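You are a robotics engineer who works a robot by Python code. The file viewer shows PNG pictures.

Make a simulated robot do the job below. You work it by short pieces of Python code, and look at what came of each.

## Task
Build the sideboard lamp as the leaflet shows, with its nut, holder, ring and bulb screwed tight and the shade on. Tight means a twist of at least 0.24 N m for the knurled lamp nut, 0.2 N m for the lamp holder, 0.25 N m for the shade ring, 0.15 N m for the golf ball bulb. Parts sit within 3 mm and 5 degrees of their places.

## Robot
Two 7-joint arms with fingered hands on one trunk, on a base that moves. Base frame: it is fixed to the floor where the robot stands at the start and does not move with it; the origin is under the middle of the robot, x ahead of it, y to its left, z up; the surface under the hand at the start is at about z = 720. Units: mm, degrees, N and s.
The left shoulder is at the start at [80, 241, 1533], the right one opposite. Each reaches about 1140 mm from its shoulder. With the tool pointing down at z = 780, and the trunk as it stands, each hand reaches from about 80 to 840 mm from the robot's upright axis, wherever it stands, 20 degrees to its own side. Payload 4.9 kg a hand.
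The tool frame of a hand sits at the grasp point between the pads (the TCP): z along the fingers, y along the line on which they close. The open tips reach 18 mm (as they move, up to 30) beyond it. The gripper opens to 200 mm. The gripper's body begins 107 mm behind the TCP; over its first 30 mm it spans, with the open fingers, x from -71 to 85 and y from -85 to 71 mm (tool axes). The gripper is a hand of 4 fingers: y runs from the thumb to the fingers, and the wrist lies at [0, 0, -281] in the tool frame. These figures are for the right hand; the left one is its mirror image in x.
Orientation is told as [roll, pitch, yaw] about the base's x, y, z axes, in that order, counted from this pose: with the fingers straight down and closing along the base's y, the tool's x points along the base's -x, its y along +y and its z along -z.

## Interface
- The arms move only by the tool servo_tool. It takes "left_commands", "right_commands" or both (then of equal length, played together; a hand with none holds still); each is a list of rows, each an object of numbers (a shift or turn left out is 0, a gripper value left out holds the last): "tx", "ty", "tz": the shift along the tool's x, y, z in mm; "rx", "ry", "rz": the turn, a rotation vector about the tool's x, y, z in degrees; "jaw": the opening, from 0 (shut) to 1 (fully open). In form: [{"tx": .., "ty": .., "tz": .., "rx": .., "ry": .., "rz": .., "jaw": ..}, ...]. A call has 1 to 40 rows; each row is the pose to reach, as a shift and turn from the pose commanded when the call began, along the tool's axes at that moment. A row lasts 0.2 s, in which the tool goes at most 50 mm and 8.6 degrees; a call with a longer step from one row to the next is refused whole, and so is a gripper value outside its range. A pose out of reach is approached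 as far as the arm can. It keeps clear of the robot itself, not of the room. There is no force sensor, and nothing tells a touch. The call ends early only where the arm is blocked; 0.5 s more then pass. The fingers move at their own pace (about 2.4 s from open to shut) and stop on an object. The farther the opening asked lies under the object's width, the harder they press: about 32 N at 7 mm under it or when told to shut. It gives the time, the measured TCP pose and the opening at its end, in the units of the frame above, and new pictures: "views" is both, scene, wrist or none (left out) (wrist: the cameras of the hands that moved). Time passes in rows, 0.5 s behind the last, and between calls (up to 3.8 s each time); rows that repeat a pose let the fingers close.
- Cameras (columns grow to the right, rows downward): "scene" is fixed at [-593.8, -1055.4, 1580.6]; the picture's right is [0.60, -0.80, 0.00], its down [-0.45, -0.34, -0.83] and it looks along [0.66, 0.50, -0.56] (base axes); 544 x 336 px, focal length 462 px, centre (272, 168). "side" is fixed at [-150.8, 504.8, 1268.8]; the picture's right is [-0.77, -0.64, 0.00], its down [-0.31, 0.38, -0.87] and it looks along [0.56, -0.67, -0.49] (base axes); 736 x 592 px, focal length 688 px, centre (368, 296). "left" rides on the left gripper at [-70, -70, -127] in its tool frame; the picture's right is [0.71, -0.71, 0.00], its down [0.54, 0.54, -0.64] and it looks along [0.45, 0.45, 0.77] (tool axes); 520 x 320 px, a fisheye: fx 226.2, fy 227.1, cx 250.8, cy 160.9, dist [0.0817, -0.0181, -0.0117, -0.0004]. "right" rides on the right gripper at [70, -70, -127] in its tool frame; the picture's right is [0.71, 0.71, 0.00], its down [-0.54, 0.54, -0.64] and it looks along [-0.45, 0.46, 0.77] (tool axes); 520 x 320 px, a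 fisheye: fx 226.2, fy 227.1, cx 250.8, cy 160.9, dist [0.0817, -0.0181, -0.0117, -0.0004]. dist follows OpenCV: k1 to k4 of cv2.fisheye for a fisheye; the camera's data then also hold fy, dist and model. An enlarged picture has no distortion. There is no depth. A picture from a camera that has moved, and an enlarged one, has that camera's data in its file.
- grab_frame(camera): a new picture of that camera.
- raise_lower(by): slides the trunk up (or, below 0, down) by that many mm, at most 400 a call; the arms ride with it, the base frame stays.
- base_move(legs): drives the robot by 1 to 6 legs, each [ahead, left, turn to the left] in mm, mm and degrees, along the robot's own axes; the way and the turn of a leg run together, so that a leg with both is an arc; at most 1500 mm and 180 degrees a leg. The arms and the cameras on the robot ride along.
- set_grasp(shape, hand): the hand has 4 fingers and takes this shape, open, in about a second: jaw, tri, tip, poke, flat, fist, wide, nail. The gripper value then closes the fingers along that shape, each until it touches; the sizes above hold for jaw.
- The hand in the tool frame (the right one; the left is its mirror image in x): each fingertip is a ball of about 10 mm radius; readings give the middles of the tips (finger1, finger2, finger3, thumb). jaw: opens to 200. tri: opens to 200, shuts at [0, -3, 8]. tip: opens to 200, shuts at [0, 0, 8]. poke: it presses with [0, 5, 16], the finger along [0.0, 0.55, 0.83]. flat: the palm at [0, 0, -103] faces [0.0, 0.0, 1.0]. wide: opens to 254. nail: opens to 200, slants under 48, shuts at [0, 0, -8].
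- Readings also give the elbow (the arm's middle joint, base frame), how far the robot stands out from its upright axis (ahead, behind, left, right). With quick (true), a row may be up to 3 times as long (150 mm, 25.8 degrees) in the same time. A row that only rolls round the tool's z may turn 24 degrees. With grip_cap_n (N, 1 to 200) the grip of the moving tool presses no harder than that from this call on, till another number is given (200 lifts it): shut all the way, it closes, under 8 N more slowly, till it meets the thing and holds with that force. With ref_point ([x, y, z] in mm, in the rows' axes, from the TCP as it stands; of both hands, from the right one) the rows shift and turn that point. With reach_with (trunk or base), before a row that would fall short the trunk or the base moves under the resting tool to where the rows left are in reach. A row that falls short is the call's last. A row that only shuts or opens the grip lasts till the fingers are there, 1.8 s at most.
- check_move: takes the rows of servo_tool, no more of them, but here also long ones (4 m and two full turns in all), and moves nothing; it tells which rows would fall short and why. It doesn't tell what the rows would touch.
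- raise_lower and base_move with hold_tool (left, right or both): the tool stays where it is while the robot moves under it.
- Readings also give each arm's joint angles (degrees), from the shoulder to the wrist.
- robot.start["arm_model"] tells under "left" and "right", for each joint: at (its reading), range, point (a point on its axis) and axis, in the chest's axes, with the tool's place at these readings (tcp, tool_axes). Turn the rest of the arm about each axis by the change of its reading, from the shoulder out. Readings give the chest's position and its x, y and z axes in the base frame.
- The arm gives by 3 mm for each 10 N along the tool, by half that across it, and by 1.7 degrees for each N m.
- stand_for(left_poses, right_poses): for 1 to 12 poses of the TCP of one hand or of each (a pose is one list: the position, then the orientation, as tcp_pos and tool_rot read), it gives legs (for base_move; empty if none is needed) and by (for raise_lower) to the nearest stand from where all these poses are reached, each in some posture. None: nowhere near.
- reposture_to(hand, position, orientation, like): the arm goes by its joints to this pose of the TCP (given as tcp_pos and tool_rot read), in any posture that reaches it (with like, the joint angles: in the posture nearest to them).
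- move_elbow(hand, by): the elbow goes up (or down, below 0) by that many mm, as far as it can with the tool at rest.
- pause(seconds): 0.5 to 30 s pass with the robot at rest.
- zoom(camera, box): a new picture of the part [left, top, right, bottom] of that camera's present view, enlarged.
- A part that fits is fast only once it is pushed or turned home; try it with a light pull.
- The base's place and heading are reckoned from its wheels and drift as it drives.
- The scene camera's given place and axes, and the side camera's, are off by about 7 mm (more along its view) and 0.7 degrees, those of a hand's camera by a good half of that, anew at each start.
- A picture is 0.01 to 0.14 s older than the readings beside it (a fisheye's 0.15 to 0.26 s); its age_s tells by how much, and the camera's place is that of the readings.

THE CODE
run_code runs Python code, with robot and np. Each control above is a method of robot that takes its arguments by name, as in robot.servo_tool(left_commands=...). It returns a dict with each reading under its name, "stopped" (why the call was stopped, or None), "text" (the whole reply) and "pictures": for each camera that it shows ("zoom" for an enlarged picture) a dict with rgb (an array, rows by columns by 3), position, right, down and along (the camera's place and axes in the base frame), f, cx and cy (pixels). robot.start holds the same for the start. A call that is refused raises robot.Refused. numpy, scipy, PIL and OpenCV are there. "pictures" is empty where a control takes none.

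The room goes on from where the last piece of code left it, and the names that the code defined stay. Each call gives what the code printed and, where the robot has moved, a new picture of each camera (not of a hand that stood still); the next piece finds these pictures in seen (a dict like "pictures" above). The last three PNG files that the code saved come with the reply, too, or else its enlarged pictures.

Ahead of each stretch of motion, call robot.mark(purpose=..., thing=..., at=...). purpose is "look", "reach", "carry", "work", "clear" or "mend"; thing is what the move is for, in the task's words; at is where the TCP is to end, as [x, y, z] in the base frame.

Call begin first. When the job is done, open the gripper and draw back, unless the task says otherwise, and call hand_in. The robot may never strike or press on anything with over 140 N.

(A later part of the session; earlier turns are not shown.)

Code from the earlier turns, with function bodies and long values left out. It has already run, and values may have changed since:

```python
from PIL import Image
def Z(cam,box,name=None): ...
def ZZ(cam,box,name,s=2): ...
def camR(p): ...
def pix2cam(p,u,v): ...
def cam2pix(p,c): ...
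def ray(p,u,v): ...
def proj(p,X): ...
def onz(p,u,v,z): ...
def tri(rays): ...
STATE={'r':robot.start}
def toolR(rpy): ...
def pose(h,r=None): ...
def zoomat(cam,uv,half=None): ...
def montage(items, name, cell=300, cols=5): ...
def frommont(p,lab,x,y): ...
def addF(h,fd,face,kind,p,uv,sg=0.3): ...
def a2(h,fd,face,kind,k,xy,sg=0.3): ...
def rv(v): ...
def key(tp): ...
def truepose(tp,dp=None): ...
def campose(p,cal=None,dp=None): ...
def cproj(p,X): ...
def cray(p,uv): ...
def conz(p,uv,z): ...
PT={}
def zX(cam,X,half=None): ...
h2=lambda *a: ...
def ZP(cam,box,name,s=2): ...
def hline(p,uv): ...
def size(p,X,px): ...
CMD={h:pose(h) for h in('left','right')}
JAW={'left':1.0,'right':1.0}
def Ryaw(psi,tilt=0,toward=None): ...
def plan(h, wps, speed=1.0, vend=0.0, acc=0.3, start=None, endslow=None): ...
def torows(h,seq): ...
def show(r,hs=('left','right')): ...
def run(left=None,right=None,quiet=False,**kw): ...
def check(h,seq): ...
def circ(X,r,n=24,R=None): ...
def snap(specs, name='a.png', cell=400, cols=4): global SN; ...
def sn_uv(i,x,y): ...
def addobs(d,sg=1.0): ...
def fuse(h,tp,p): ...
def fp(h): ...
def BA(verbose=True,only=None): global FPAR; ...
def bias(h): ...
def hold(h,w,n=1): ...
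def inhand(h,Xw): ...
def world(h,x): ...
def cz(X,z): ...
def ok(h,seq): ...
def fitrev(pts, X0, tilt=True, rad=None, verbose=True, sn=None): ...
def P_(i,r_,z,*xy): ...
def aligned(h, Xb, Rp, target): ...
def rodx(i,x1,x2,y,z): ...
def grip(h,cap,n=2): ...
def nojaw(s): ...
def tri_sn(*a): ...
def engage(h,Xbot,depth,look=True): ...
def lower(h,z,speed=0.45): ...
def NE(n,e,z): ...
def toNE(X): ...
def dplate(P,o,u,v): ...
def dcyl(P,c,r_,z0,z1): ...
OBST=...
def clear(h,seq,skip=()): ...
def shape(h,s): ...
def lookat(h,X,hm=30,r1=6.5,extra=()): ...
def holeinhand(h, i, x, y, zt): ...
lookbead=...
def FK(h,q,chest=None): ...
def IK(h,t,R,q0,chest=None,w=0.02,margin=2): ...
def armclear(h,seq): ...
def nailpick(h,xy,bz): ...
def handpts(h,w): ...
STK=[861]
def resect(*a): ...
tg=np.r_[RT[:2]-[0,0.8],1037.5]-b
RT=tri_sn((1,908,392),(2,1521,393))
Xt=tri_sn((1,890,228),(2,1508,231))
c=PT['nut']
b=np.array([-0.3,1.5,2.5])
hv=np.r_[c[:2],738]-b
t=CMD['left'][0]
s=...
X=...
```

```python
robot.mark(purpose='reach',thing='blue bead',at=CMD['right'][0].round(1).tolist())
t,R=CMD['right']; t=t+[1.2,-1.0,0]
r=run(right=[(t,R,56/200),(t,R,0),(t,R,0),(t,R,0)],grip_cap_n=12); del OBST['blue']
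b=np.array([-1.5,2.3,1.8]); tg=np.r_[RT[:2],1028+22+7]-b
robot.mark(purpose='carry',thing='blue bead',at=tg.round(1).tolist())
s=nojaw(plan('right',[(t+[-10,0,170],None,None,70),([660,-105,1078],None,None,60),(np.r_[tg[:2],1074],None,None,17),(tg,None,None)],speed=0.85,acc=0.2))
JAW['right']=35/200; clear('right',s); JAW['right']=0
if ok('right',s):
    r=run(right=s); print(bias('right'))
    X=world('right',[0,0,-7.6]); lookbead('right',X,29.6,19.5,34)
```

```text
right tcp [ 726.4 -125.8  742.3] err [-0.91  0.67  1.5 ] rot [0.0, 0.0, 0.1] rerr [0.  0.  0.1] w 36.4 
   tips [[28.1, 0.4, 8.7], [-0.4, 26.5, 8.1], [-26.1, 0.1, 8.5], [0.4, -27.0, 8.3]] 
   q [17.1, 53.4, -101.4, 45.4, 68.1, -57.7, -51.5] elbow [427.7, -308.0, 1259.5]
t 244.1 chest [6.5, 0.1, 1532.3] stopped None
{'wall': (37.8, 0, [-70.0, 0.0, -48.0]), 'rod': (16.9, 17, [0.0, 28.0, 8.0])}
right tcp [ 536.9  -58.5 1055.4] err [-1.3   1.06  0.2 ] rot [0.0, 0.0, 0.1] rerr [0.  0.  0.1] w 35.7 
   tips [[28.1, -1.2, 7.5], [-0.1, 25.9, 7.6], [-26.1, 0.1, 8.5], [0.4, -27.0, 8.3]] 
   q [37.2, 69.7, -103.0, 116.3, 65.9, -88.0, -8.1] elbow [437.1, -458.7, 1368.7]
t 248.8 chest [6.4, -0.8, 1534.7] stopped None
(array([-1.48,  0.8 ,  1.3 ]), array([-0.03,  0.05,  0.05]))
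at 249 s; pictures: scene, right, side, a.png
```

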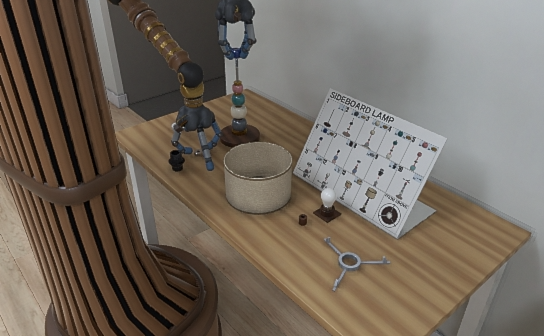

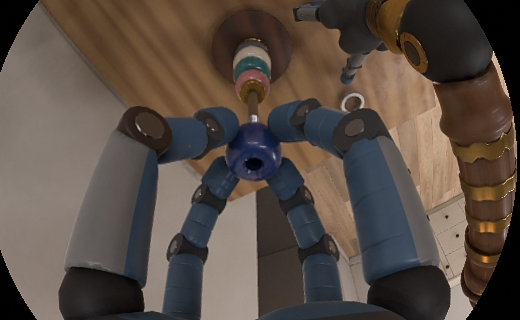

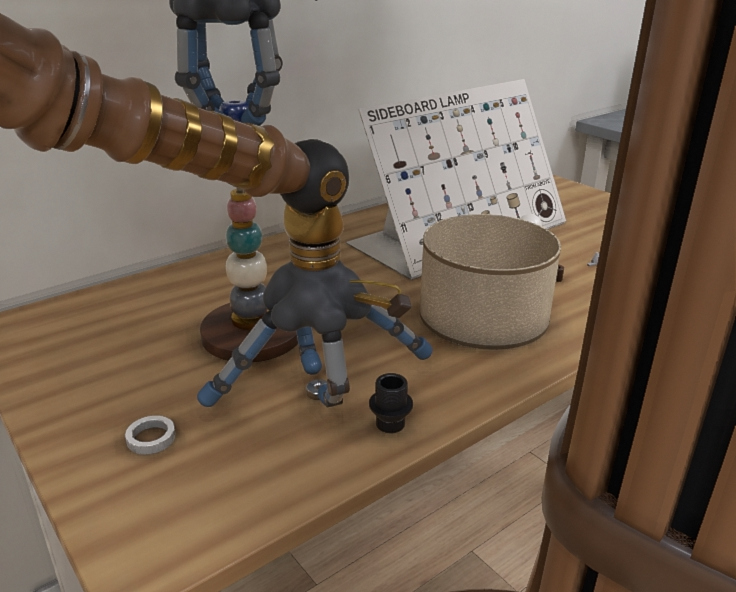

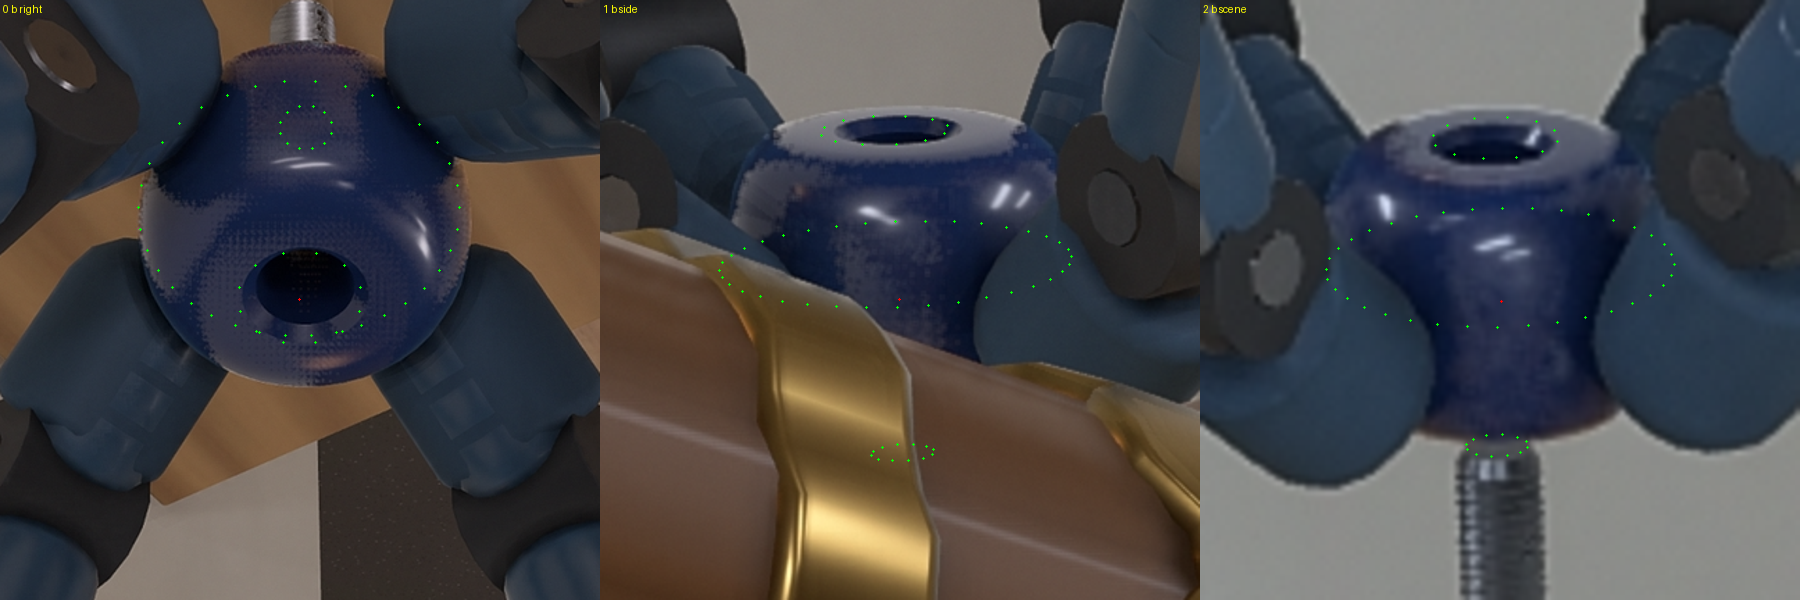

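```python
import inspect
Xt=tri_sn((1,898,129),(2,1491,145)); print(Xt, RT, CMD['right'][0], CMD['left'][0])
```

```text
tri [ 535.18  -59.49 1064.13] [0.2, 0.2]
[ 535.18  -59.49 1064.13] [ 536.7   -57.26 1028.17] [ 538.2   -59.56 1055.2 ] [362.22 -18.15 735.5 ]
at 249 s; pictures: none, as the robot has not moved
```

```python
robot.mark(purpose='carry',thing='blue bead',at=[539.7,-57.3,968])
r=engage('right',Xt-[0,0,29.6],14)
print(CMD['right'][0])
lookbead('right',np.r_[RT[:2],Xt[2]-(1055.2-CMD['right'][0][2])],29.6,20)
```

```text
shift [ 1.52  2.23 -6.36]
right tcp [ 539.8  -56.3 1035.7] err [0.08 1.02 0.86] rot [-0.2, 0.2, 0.0] rerr [-0.2  0.2  0. ] w 36.1 
   tips [[28.1, -1.2, 7.5], [-0.1, 25.9, 7.6], [-24.4, -1.2, 8.8], [0.4, -27.0, 8.3]] 
   q [36.6, 68.4, -104.2, 114.4, 64.4, -87.0, -8.7] elbow [437.9, -453.5, 1361.7]
t 250.4 chest [6.6, -1.2, 1534.5] stopped None
(array([-0.67,  1.76,  1.16]), array([-0.17,  0.16,  0.04]))
[ 539.72  -57.32 1034.84]
at 250 s; pictures: scene, right, side, a.png
```

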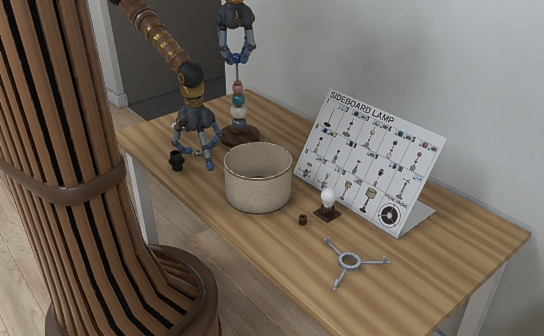

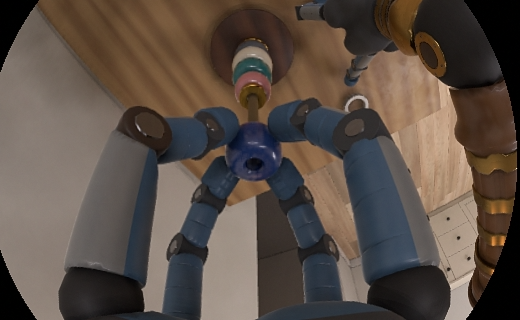

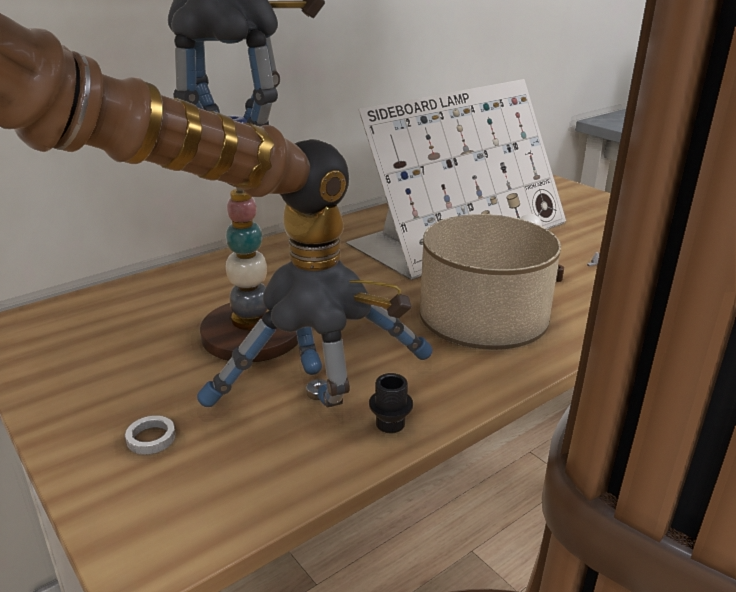

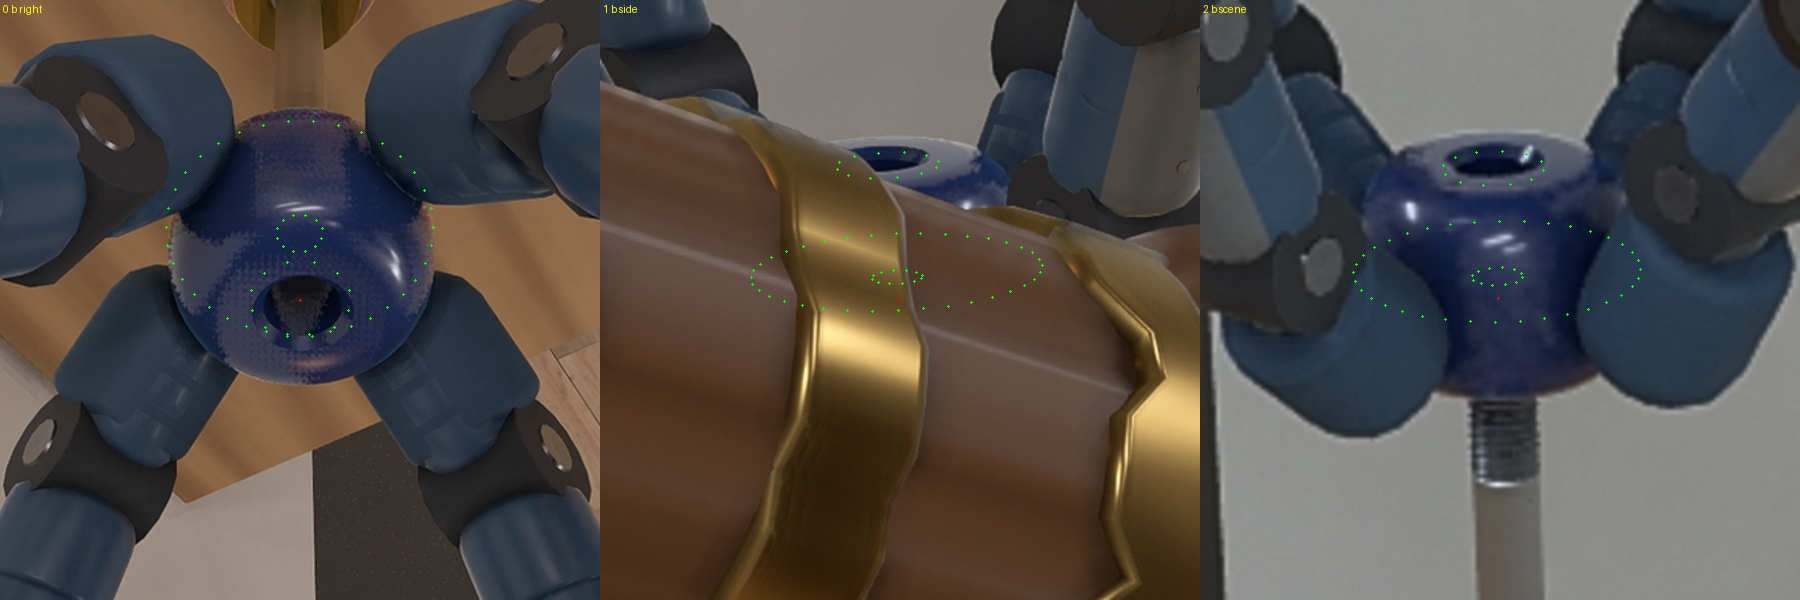

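```python
r=run(right=lower('right',967.3,speed=0.45))
print(list(OBST))
snap([('scene','b',[536.7,-57.3,962],42,[circ(np.r_[RT[:2],945.8],12,24),circ(np.r_[RT[:2],975.6],7,12)]),('scene','sl',[272.7,-520.5,732],40,[circ(np.array([272.7,-520.5,744]),12,24),circ(np.array([272.7,-520.5,720]),12,24)]),('side','sl',[272.7,-520.5,732],40,[circ(np.array([272.7,-520.5,744]),12,24),circ(np.array([272.7,-520.5,720]),12,24)])],cell=600)
```

```text
right tcp [540.7 -57.1 968.4] err [0.98 0.22 1.1 ] rot [0.0, 0.2, 0.0] rerr [0.  0.2 0. ] w 35.9 
   tips [[28.1, -1.2, 7.5], [-0.1, 25.9, 7.6], [-24.4, -1.2, 8.8], [-0.7, -27.6, 6.9]] 
   q [36.6, 64.7, -109.2, 109.1, 59.5, -82.0, -10.9] elbow [422.5, -447.7, 1328.9]
t 252.2 chest [5.3, -1.4, 1533.6] stopped None
['leaf', 'wall', 'rod', 'base', 'shade', 'strut', 'holder', 'nut', 'ring', 'foot', 'stack']
at 252 s; pictures: scene, right, side, a.png
```

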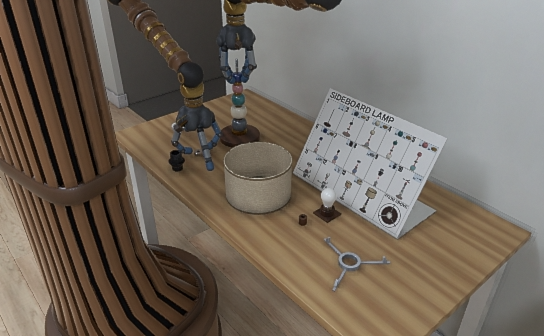

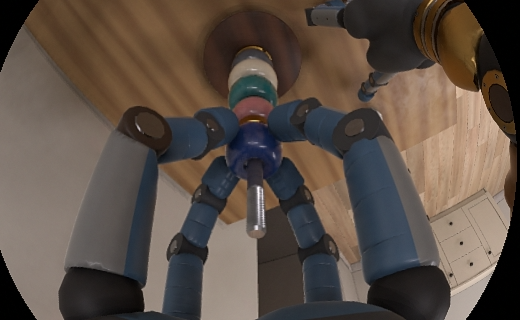

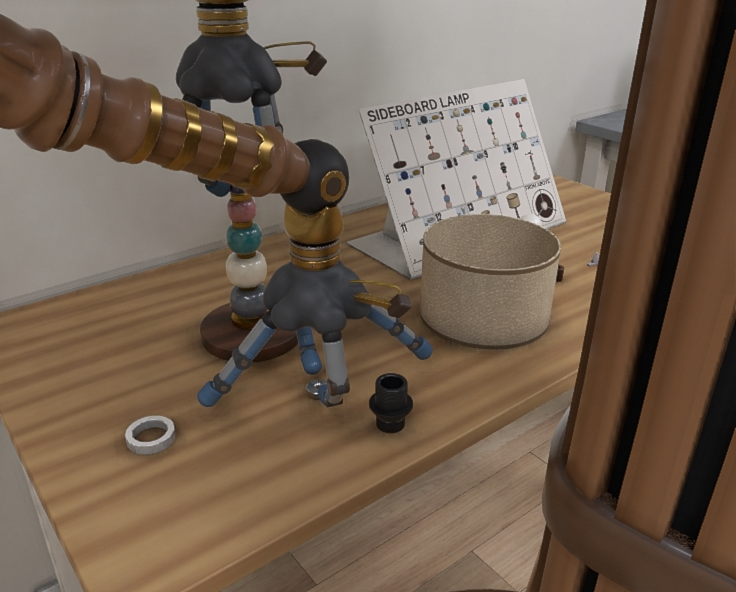

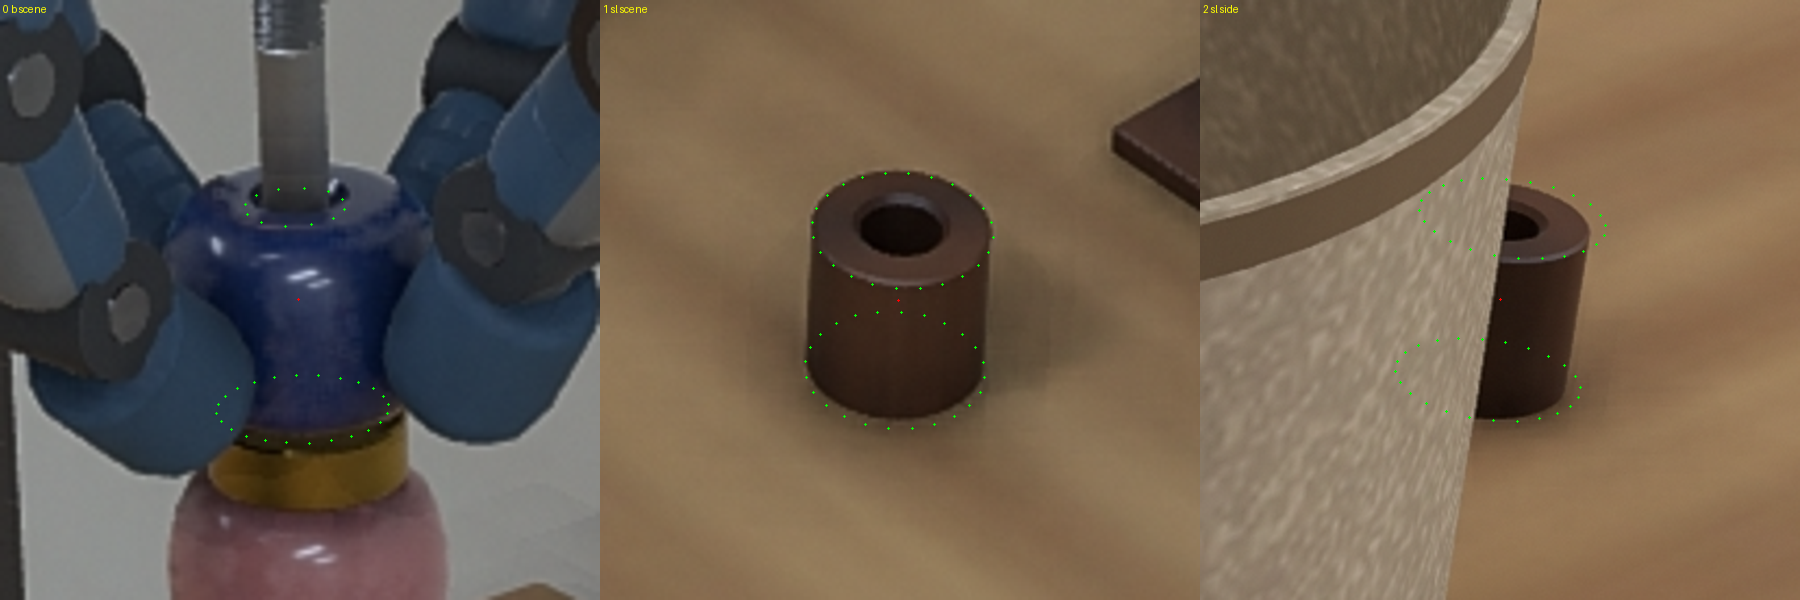

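```python
Xs=tri_sn((1,902,228),(2,1499,223))
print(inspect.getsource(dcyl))
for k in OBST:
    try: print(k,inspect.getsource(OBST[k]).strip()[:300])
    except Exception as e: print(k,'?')
snap([('scene','st',[350.7,-554.2,760],75),('side','st',[350.7,-554.2,760],75)],cell=800)
```

```text
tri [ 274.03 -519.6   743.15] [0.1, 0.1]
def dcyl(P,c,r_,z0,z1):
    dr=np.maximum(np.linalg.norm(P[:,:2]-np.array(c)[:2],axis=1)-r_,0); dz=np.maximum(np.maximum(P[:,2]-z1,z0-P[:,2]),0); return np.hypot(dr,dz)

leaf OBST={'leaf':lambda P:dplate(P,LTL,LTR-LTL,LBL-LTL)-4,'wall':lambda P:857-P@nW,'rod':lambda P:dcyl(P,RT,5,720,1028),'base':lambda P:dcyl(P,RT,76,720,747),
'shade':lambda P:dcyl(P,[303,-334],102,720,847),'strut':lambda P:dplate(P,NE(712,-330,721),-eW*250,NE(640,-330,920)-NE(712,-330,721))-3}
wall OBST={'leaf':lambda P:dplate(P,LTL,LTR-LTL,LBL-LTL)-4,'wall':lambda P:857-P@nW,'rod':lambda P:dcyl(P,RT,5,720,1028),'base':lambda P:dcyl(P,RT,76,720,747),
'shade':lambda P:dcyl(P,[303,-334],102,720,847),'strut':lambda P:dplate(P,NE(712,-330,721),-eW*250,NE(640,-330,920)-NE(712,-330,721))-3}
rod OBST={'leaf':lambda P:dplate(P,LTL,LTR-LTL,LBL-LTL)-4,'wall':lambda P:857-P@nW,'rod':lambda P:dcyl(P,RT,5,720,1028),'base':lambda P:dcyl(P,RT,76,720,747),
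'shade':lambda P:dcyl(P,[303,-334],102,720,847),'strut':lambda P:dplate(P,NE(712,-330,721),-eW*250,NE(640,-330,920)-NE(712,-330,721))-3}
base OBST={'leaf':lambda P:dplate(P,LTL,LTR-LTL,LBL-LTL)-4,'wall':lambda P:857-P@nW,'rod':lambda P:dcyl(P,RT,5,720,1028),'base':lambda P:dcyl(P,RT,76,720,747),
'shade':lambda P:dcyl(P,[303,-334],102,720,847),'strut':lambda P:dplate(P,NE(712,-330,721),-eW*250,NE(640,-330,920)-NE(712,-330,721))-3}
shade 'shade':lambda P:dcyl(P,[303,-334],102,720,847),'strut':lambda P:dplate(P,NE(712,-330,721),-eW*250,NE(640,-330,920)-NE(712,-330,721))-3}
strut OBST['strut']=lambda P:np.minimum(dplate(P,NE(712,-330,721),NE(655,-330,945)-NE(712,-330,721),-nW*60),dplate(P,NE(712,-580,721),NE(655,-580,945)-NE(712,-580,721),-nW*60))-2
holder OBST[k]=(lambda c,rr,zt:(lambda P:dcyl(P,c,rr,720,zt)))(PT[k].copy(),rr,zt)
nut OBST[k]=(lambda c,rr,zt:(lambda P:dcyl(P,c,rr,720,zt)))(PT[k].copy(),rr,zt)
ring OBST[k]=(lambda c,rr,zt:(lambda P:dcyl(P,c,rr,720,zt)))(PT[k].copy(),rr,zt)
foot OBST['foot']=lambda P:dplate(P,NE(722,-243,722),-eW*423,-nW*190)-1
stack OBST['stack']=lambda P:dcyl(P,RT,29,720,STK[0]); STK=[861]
at 252 s; pictures: a.png
```

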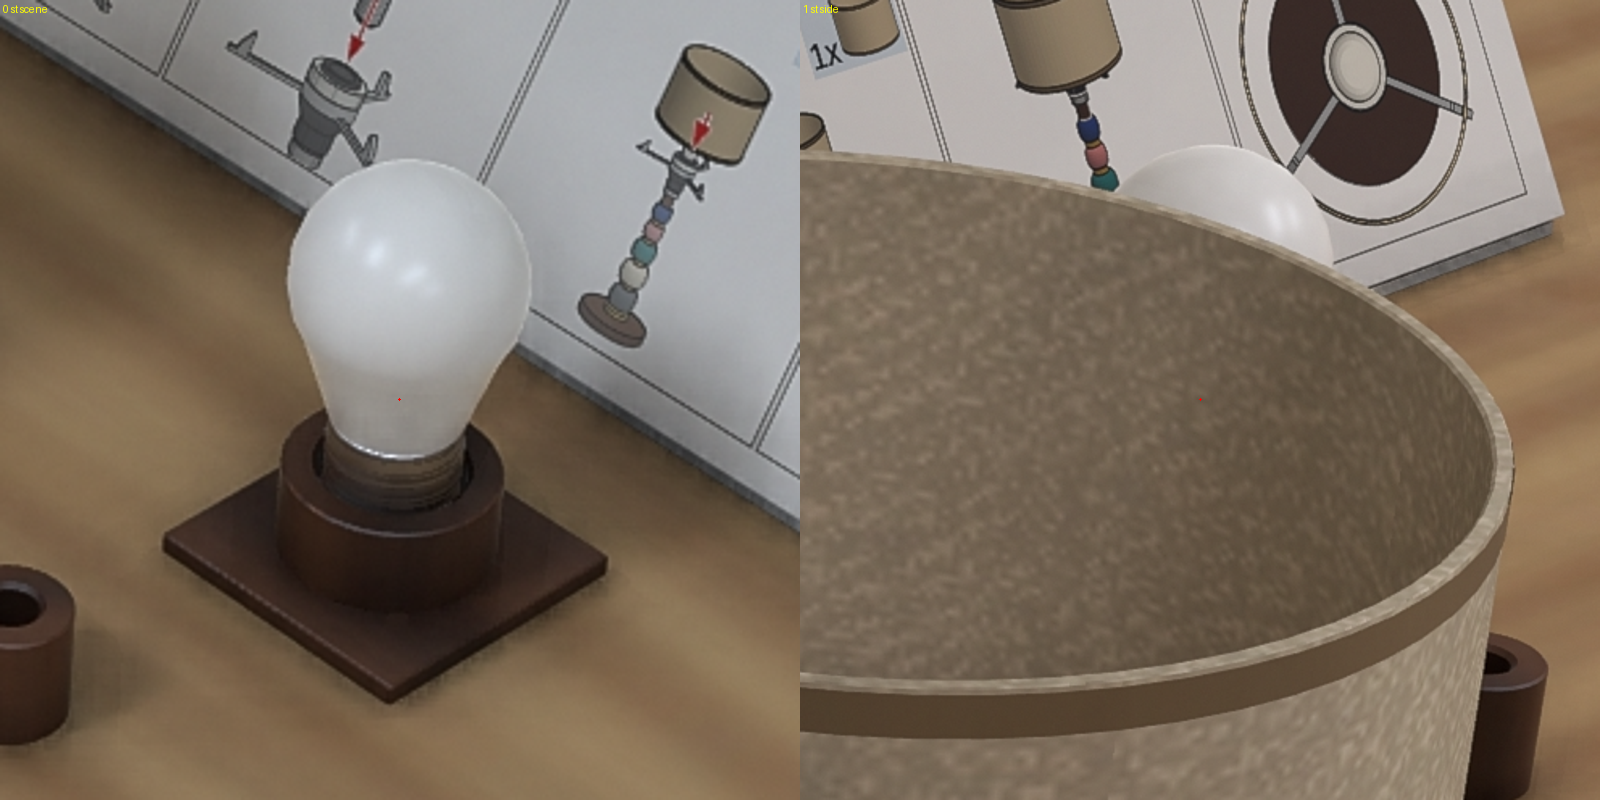

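```python
PT['sleeve']=Xs.copy()
BULB=np.array([350.7,-554.2,786])
OBST['bulb']=lambda P:np.minimum(dcyl(P,BULB,23,720,809),dcyl(P,BULB,42,720,726))
j0=JAW['right']; JAW['right']=44/200
for y in (0,10,20,30,40):
    print(y,end=' '); clear('right',[(np.r_[Xs[:2],z],Ryaw(y),44/200) for z in (741,760,780,800)])
JAW['right']=j0
print(STATE['r']['right_joint_angles'] if 'right_joint_angles' in STATE['r'] else list(STATE['r']))
```

```text
0 {'shade': (2.0, 0, [0.0, 71.0, -48.0]), 'bulb': (-2.0, 0, [-71.0, 0.0, -48.0])}
10 {'shade': (6.7, 3, [0.0, 71.0, -48.0]), 'bulb': (5.1, 0, [-37.0, 0.0, 4.0])}
20 {'shade': (14.1, 0, [0.0, 71.0, -48.0]), 'bulb': (10.0, 0, [-37.0, 0.0, 4.0])}
30 {'shade': (19.4, 0, [-38.0, 38.0, -118.0]), 'bulb': (5.7, 0, [0.0, -37.0, 4.0])}
40 {'shade': (19.2, 0, [-38.0, 38.0, -118.0]), 'bulb': (-0.2, 1, [0.0, -71.0, -48.0])}
['stopped', 'text', 'time_s', 'left_tcp_pos', 'left_tool_rot', 'left_grip_width', 'left_shape', 'left_fingertips', 'left_joint angles', 'left_elbow', 'right_tcp_pos', 'right_tool_rot', 'right_grip_width', 'right_shape', 'right_fingertips', 'right_joint angles', 'right_elbow', "right joints allow a turn about the tool's z of", 'trunk travel left (down, up)', 'robot x, y, heading', 'stands out', 'chest position', 'chest axes', 'pictures']
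at 252 s; pictures: none, as the robot has not moved
```

```python
t,R=CMD['right']; t=t-[0,0,1.5]
r=run(right=[(t,R,None),(t,R,54/200)],quiet=True)
STK[0]=977
robot.mark(purpose='reach',thing='brown sleeve',at=[274,-519.6,741])
s=plan('right',[([539.7,-57.3,1075],None,54,25),([400,-270,1030],Ryaw(10),46,120),([275,-521,930],Ryaw(22),42,70),([275,-521,785],Ryaw(22),42)],speed=0.9)
clear('right',s,skip=('stack',)); print(len(s))
if ok('right',s):
    r=run(right=s); print(bias('right'))
    snap([('right','sl',Xs,45,[circ(Xs,12,24)]),('scene','sl',Xs+[0,0,40],130),('scene','b',[536.7,-57.3,985],50,[circ(np.r_[RT[:2],945.8],12,24),circ(np.r_[RT[:2],975.6],7,12),circ(RT,3.5,12)])],cell=600)
```

```text
{'rod': (18.0, 2, [37.0, 0.0, 8.0]), 'shade': (17.0, 20, [0.0, 71.0, -48.0]), 'bulb': (20.8, 21, [0.0, -57.0, -20.0])}
22
right tcp [ 275.7 -519.3  784.2] err [ 0.7  1.7 -0.8] rot [0.1, 0.1, 22.1] rerr [0.06 0.13 0.1 ] w 41.1 
   tips [[31.3, -1.0, 6.7], [0.4, 30.6, 7.8], [-30.1, 0.3, 7.6], [0.0, -30.9, 8.4]] 
   q [101.6, 72.5, -146.7, 107.9, 44.6, -48.3, -78.2] elbow [17.2, -654.1, 1366.2]
t 258.4 chest [4.2, -3.2, 1531.3] stopped None
(array([ 0.37,  2.8 , -0.44]), array([0.02, 0.17, 0.04]))
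at 258 s; pictures: scene, right, side, a.png
```

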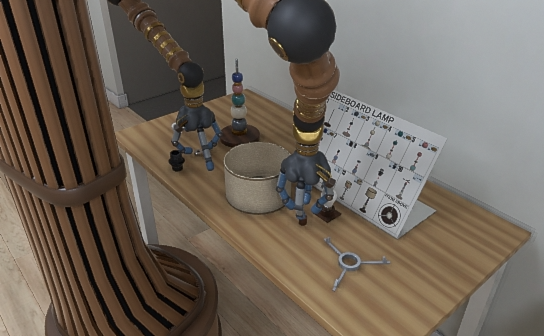

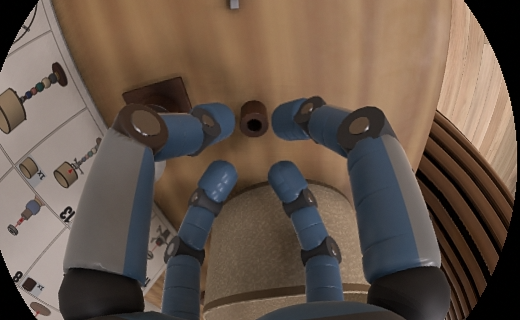

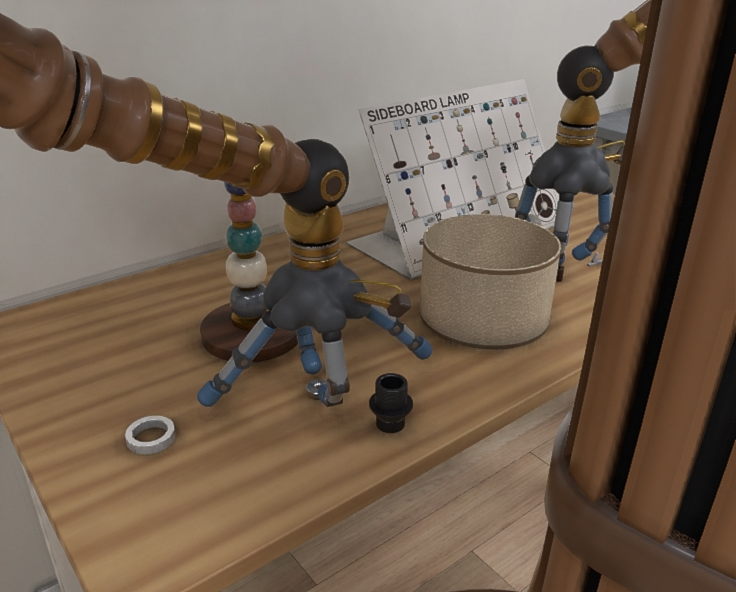

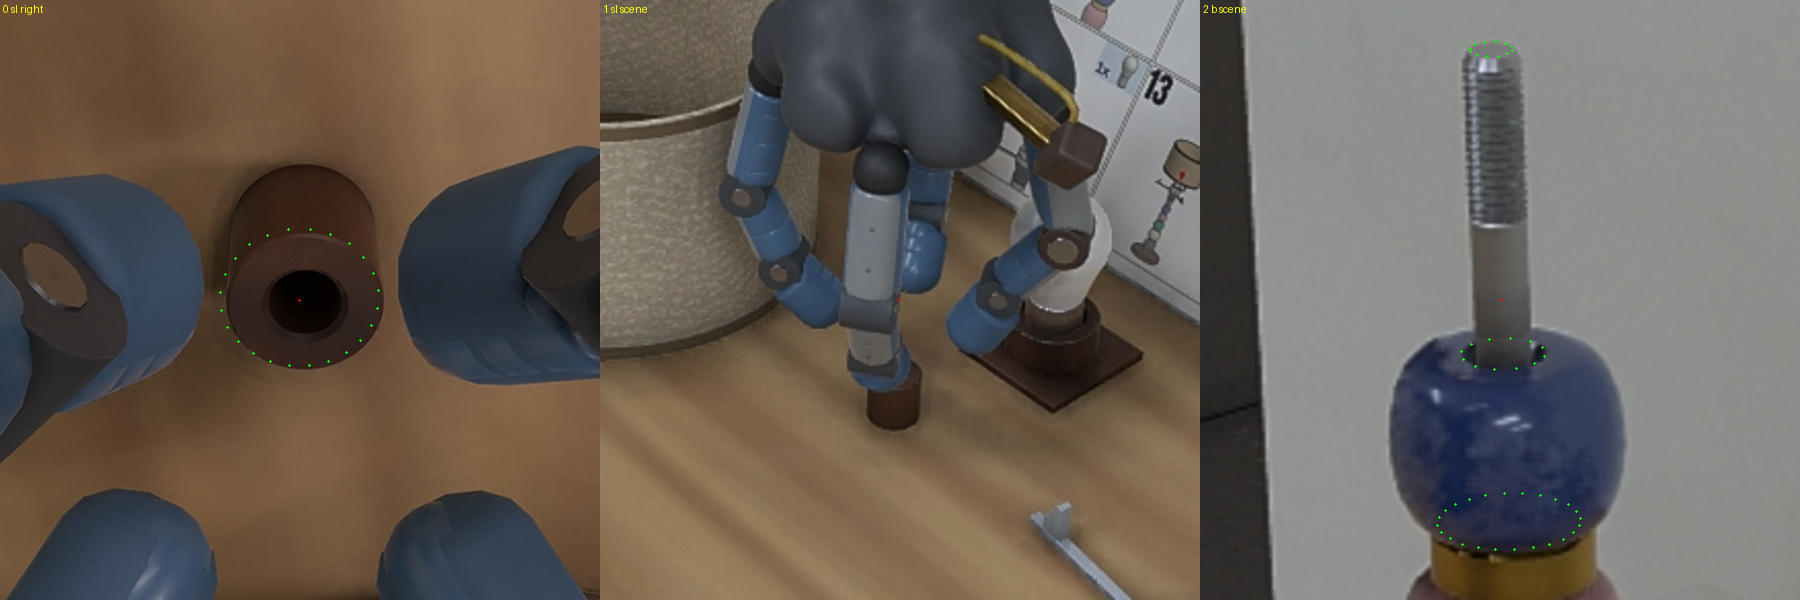

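```python
s=plan('right',[([273.4,-522.2,741.8],None,38)],speed=0.4,acc=0.2)
r=run(right=s,quiet=True)
r=grip('right',12,2)
robot.mark(purpose='carry',thing='brown sleeve',at=[538,-59,997])
t,R=CMD['right']
r=run(right=[(t+[0,0,dz],R,None) for dz in (4,12,22)])
tt,RR=fp('right')
snap([('right','sl',tt+[0,0,1],35,[circ(tt+[0,0,1.5],12,24)]),('scene','sl',tt-[0,0,10],50)],cell=600)
```

```text
grip w 17.2 [[17.5, 0.3, 8.4], [0.0, 19.8, 7.5], [-17.8, -0.4, 7.6], [-0.1, -16.6, 8.1]]
right tcp [ 272.5 -522.   764.6] err [-0.9  0.2  0.8] rot [0.1, 0.1, 22.1] rerr [0.06 0.13 0.1 ] w 17.4 
   tips [[17.5, 0.3, 8.4], [0.0, 19.8, 7.5], [-17.7, 0.7, 7.8], [-0.1, -16.6, 8.1]] 
   q [103.7, 69.3, -146.1, 104.7, 43.9, -48.6, -81.6] elbow [7.6, -641.6, 1343.0]
t 262.2 chest [3.4, -2.2, 1532.7] stopped None
at 262 s; pictures: scene, right, side, a.png
```

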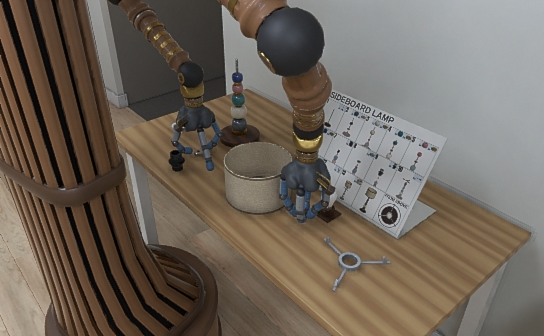

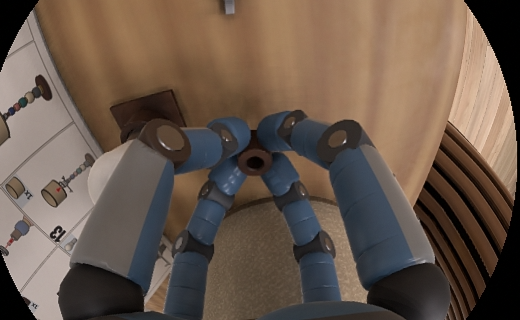

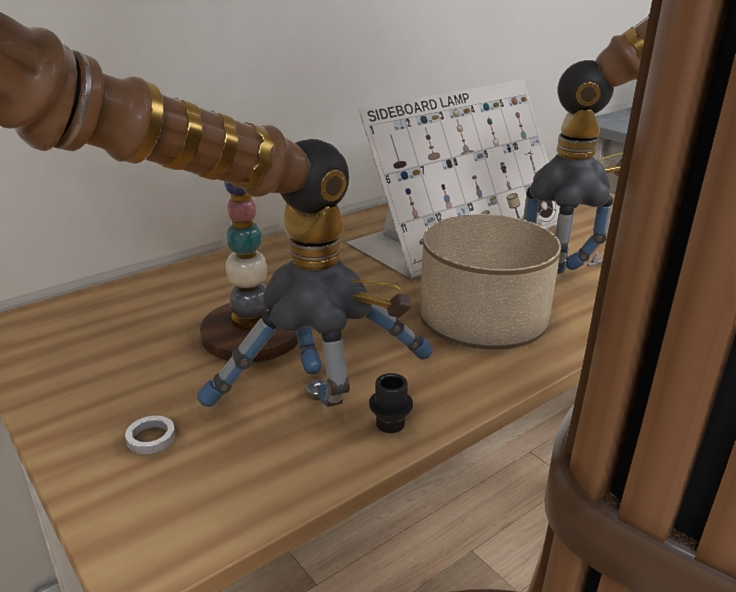

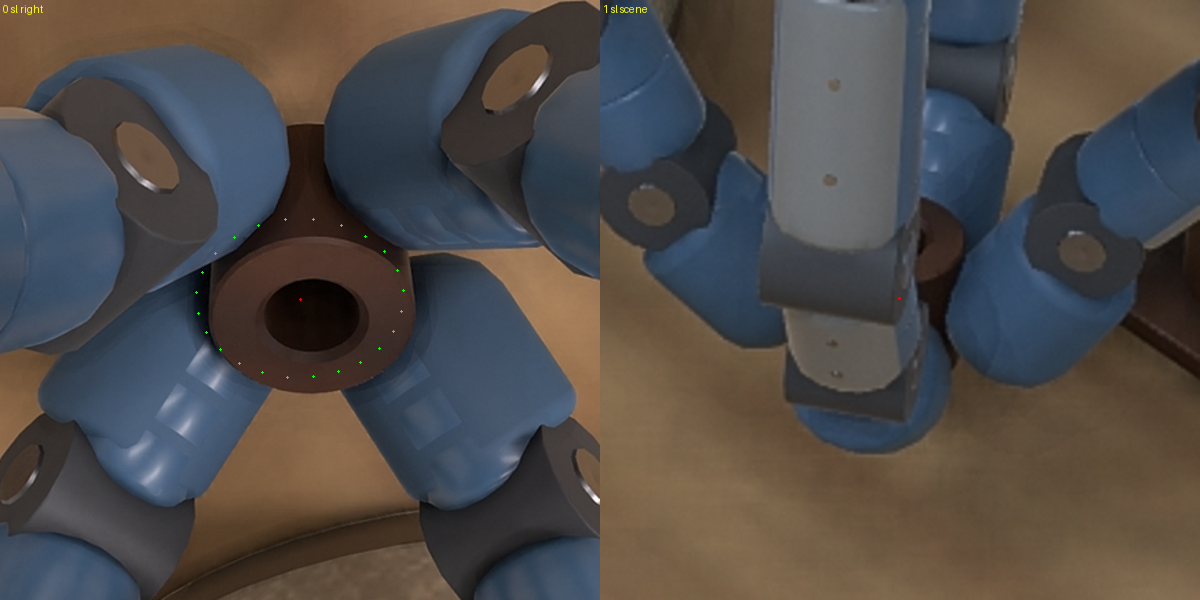

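```python
s=nojaw(plan('right',[([273.4,-523,925],None,None,60),([400,-270,1050],Ryaw(10),None,120),([538.2,-59.6,1085],Ryaw(0),None,25),([538.2,-59.6,1054.5],Ryaw(0),None)],speed=0.8))
clear('right',s); print(len(s))
if ok('right',s):
    r=run(right=s); print(bias('right'))
    tt,RR=fp('right'); lookbead('right',tt+[0,0,2.5],23,12,hm=36)
```

```text
{'rod': (7.7, 22, [0.0, 10.0, 8.0]), 'shade': (23.8, 0, [0.0, 64.0, -48.0]), 'bulb': (21.7, 0, [-57.0, 0.0, -38.0])}
23
right tcp [ 536.   -57.9 1054.9] err [-2.2  1.7  0.4] rot [0.2, 0.0, 0.1] rerr [0.2 0.  0.1] w 17.3 
   tips [[17.5, 0.3, 8.4], [0.1, 19.2, 6.5], [-17.6, 0.3, 8.1], [-0.1, -16.6, 8.1]] 
   q [38.6, 63.5, -99.4, 116.3, 62.0, -93.6, -11.0] elbow [414.5, -456.7, 1326.5]
t 267.3 chest [5.6, -0.6, 1534.9] stopped None
(array([-2.08,  2.21,  0.58]), array([ 0.16, -0.05,  0.05]))
at 267 s; pictures: scene, right, side, a.png
```

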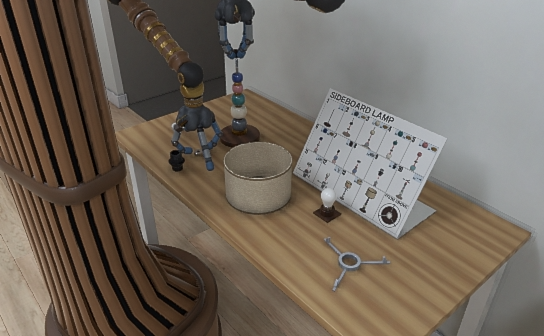

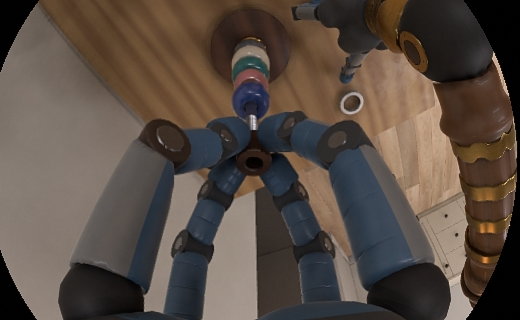

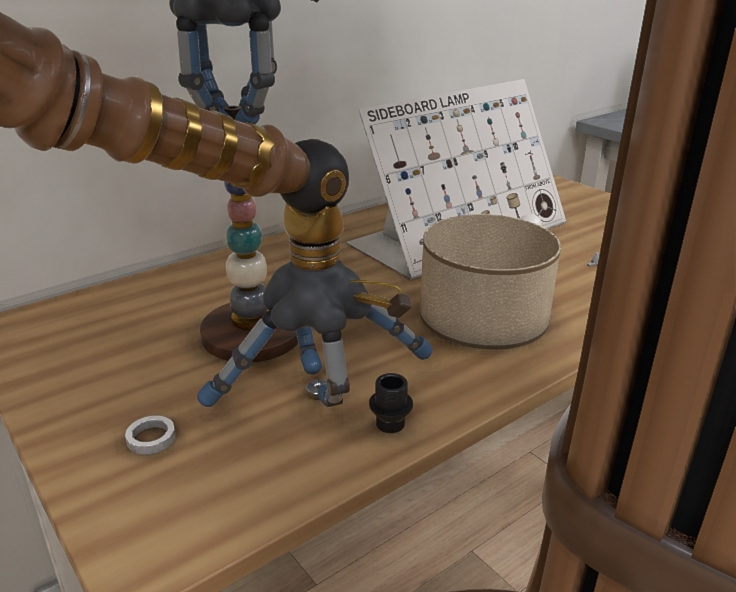

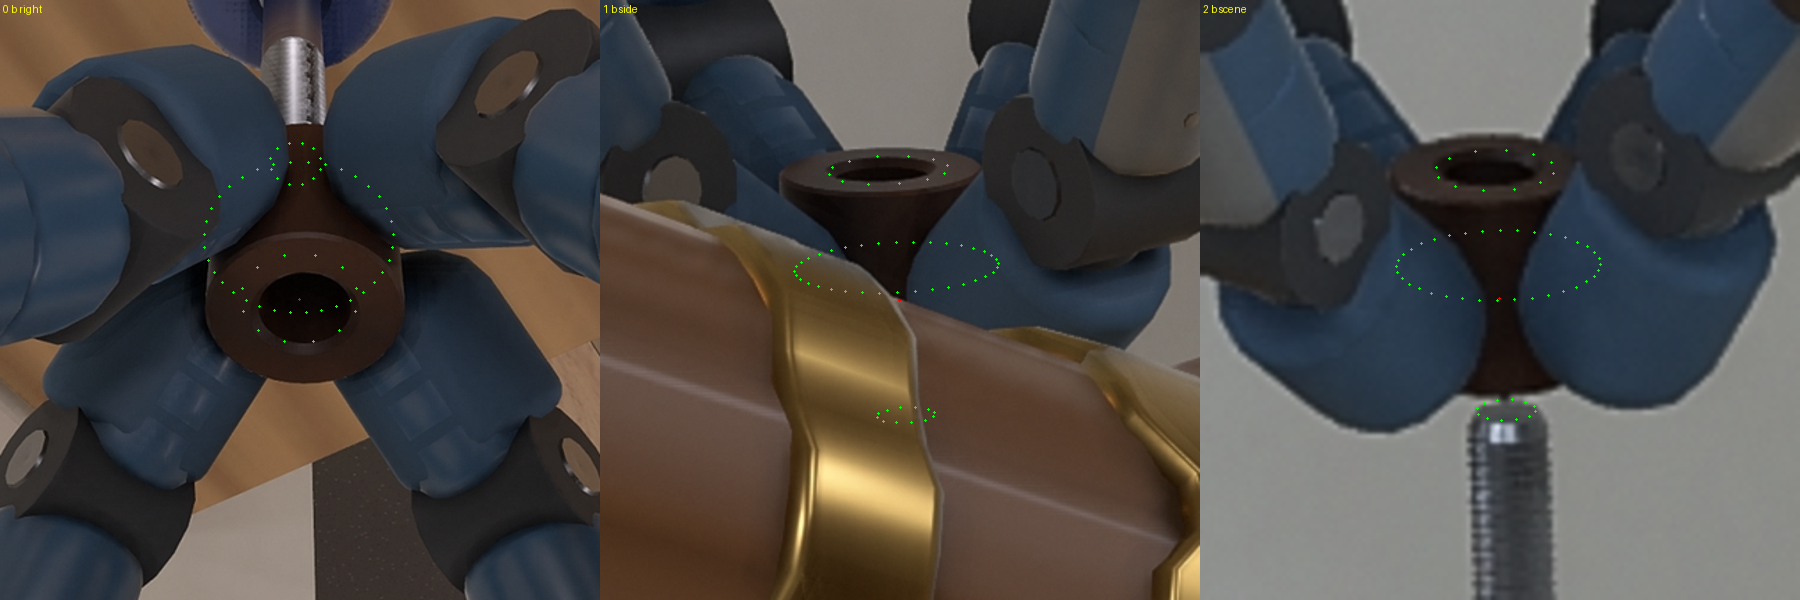

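```python
Xt=tri_sn((1,882,170),(2,1490,170))
im=Image.open('a.png'); 
im.crop((600,100,1200,400)).resize((1800,900),Image.LANCZOS).save('b.png')
im.crop((1300,100,1700,460)).resize((1200,1080),Image.LANCZOS).point(lambda v:min(255,int(v*1.8))).save('c.png')
```

```text
tri [ 536.21  -56.57 1057.6 ] [0.2, 0.2]
at 267 s; pictures: b.png, c.png
```

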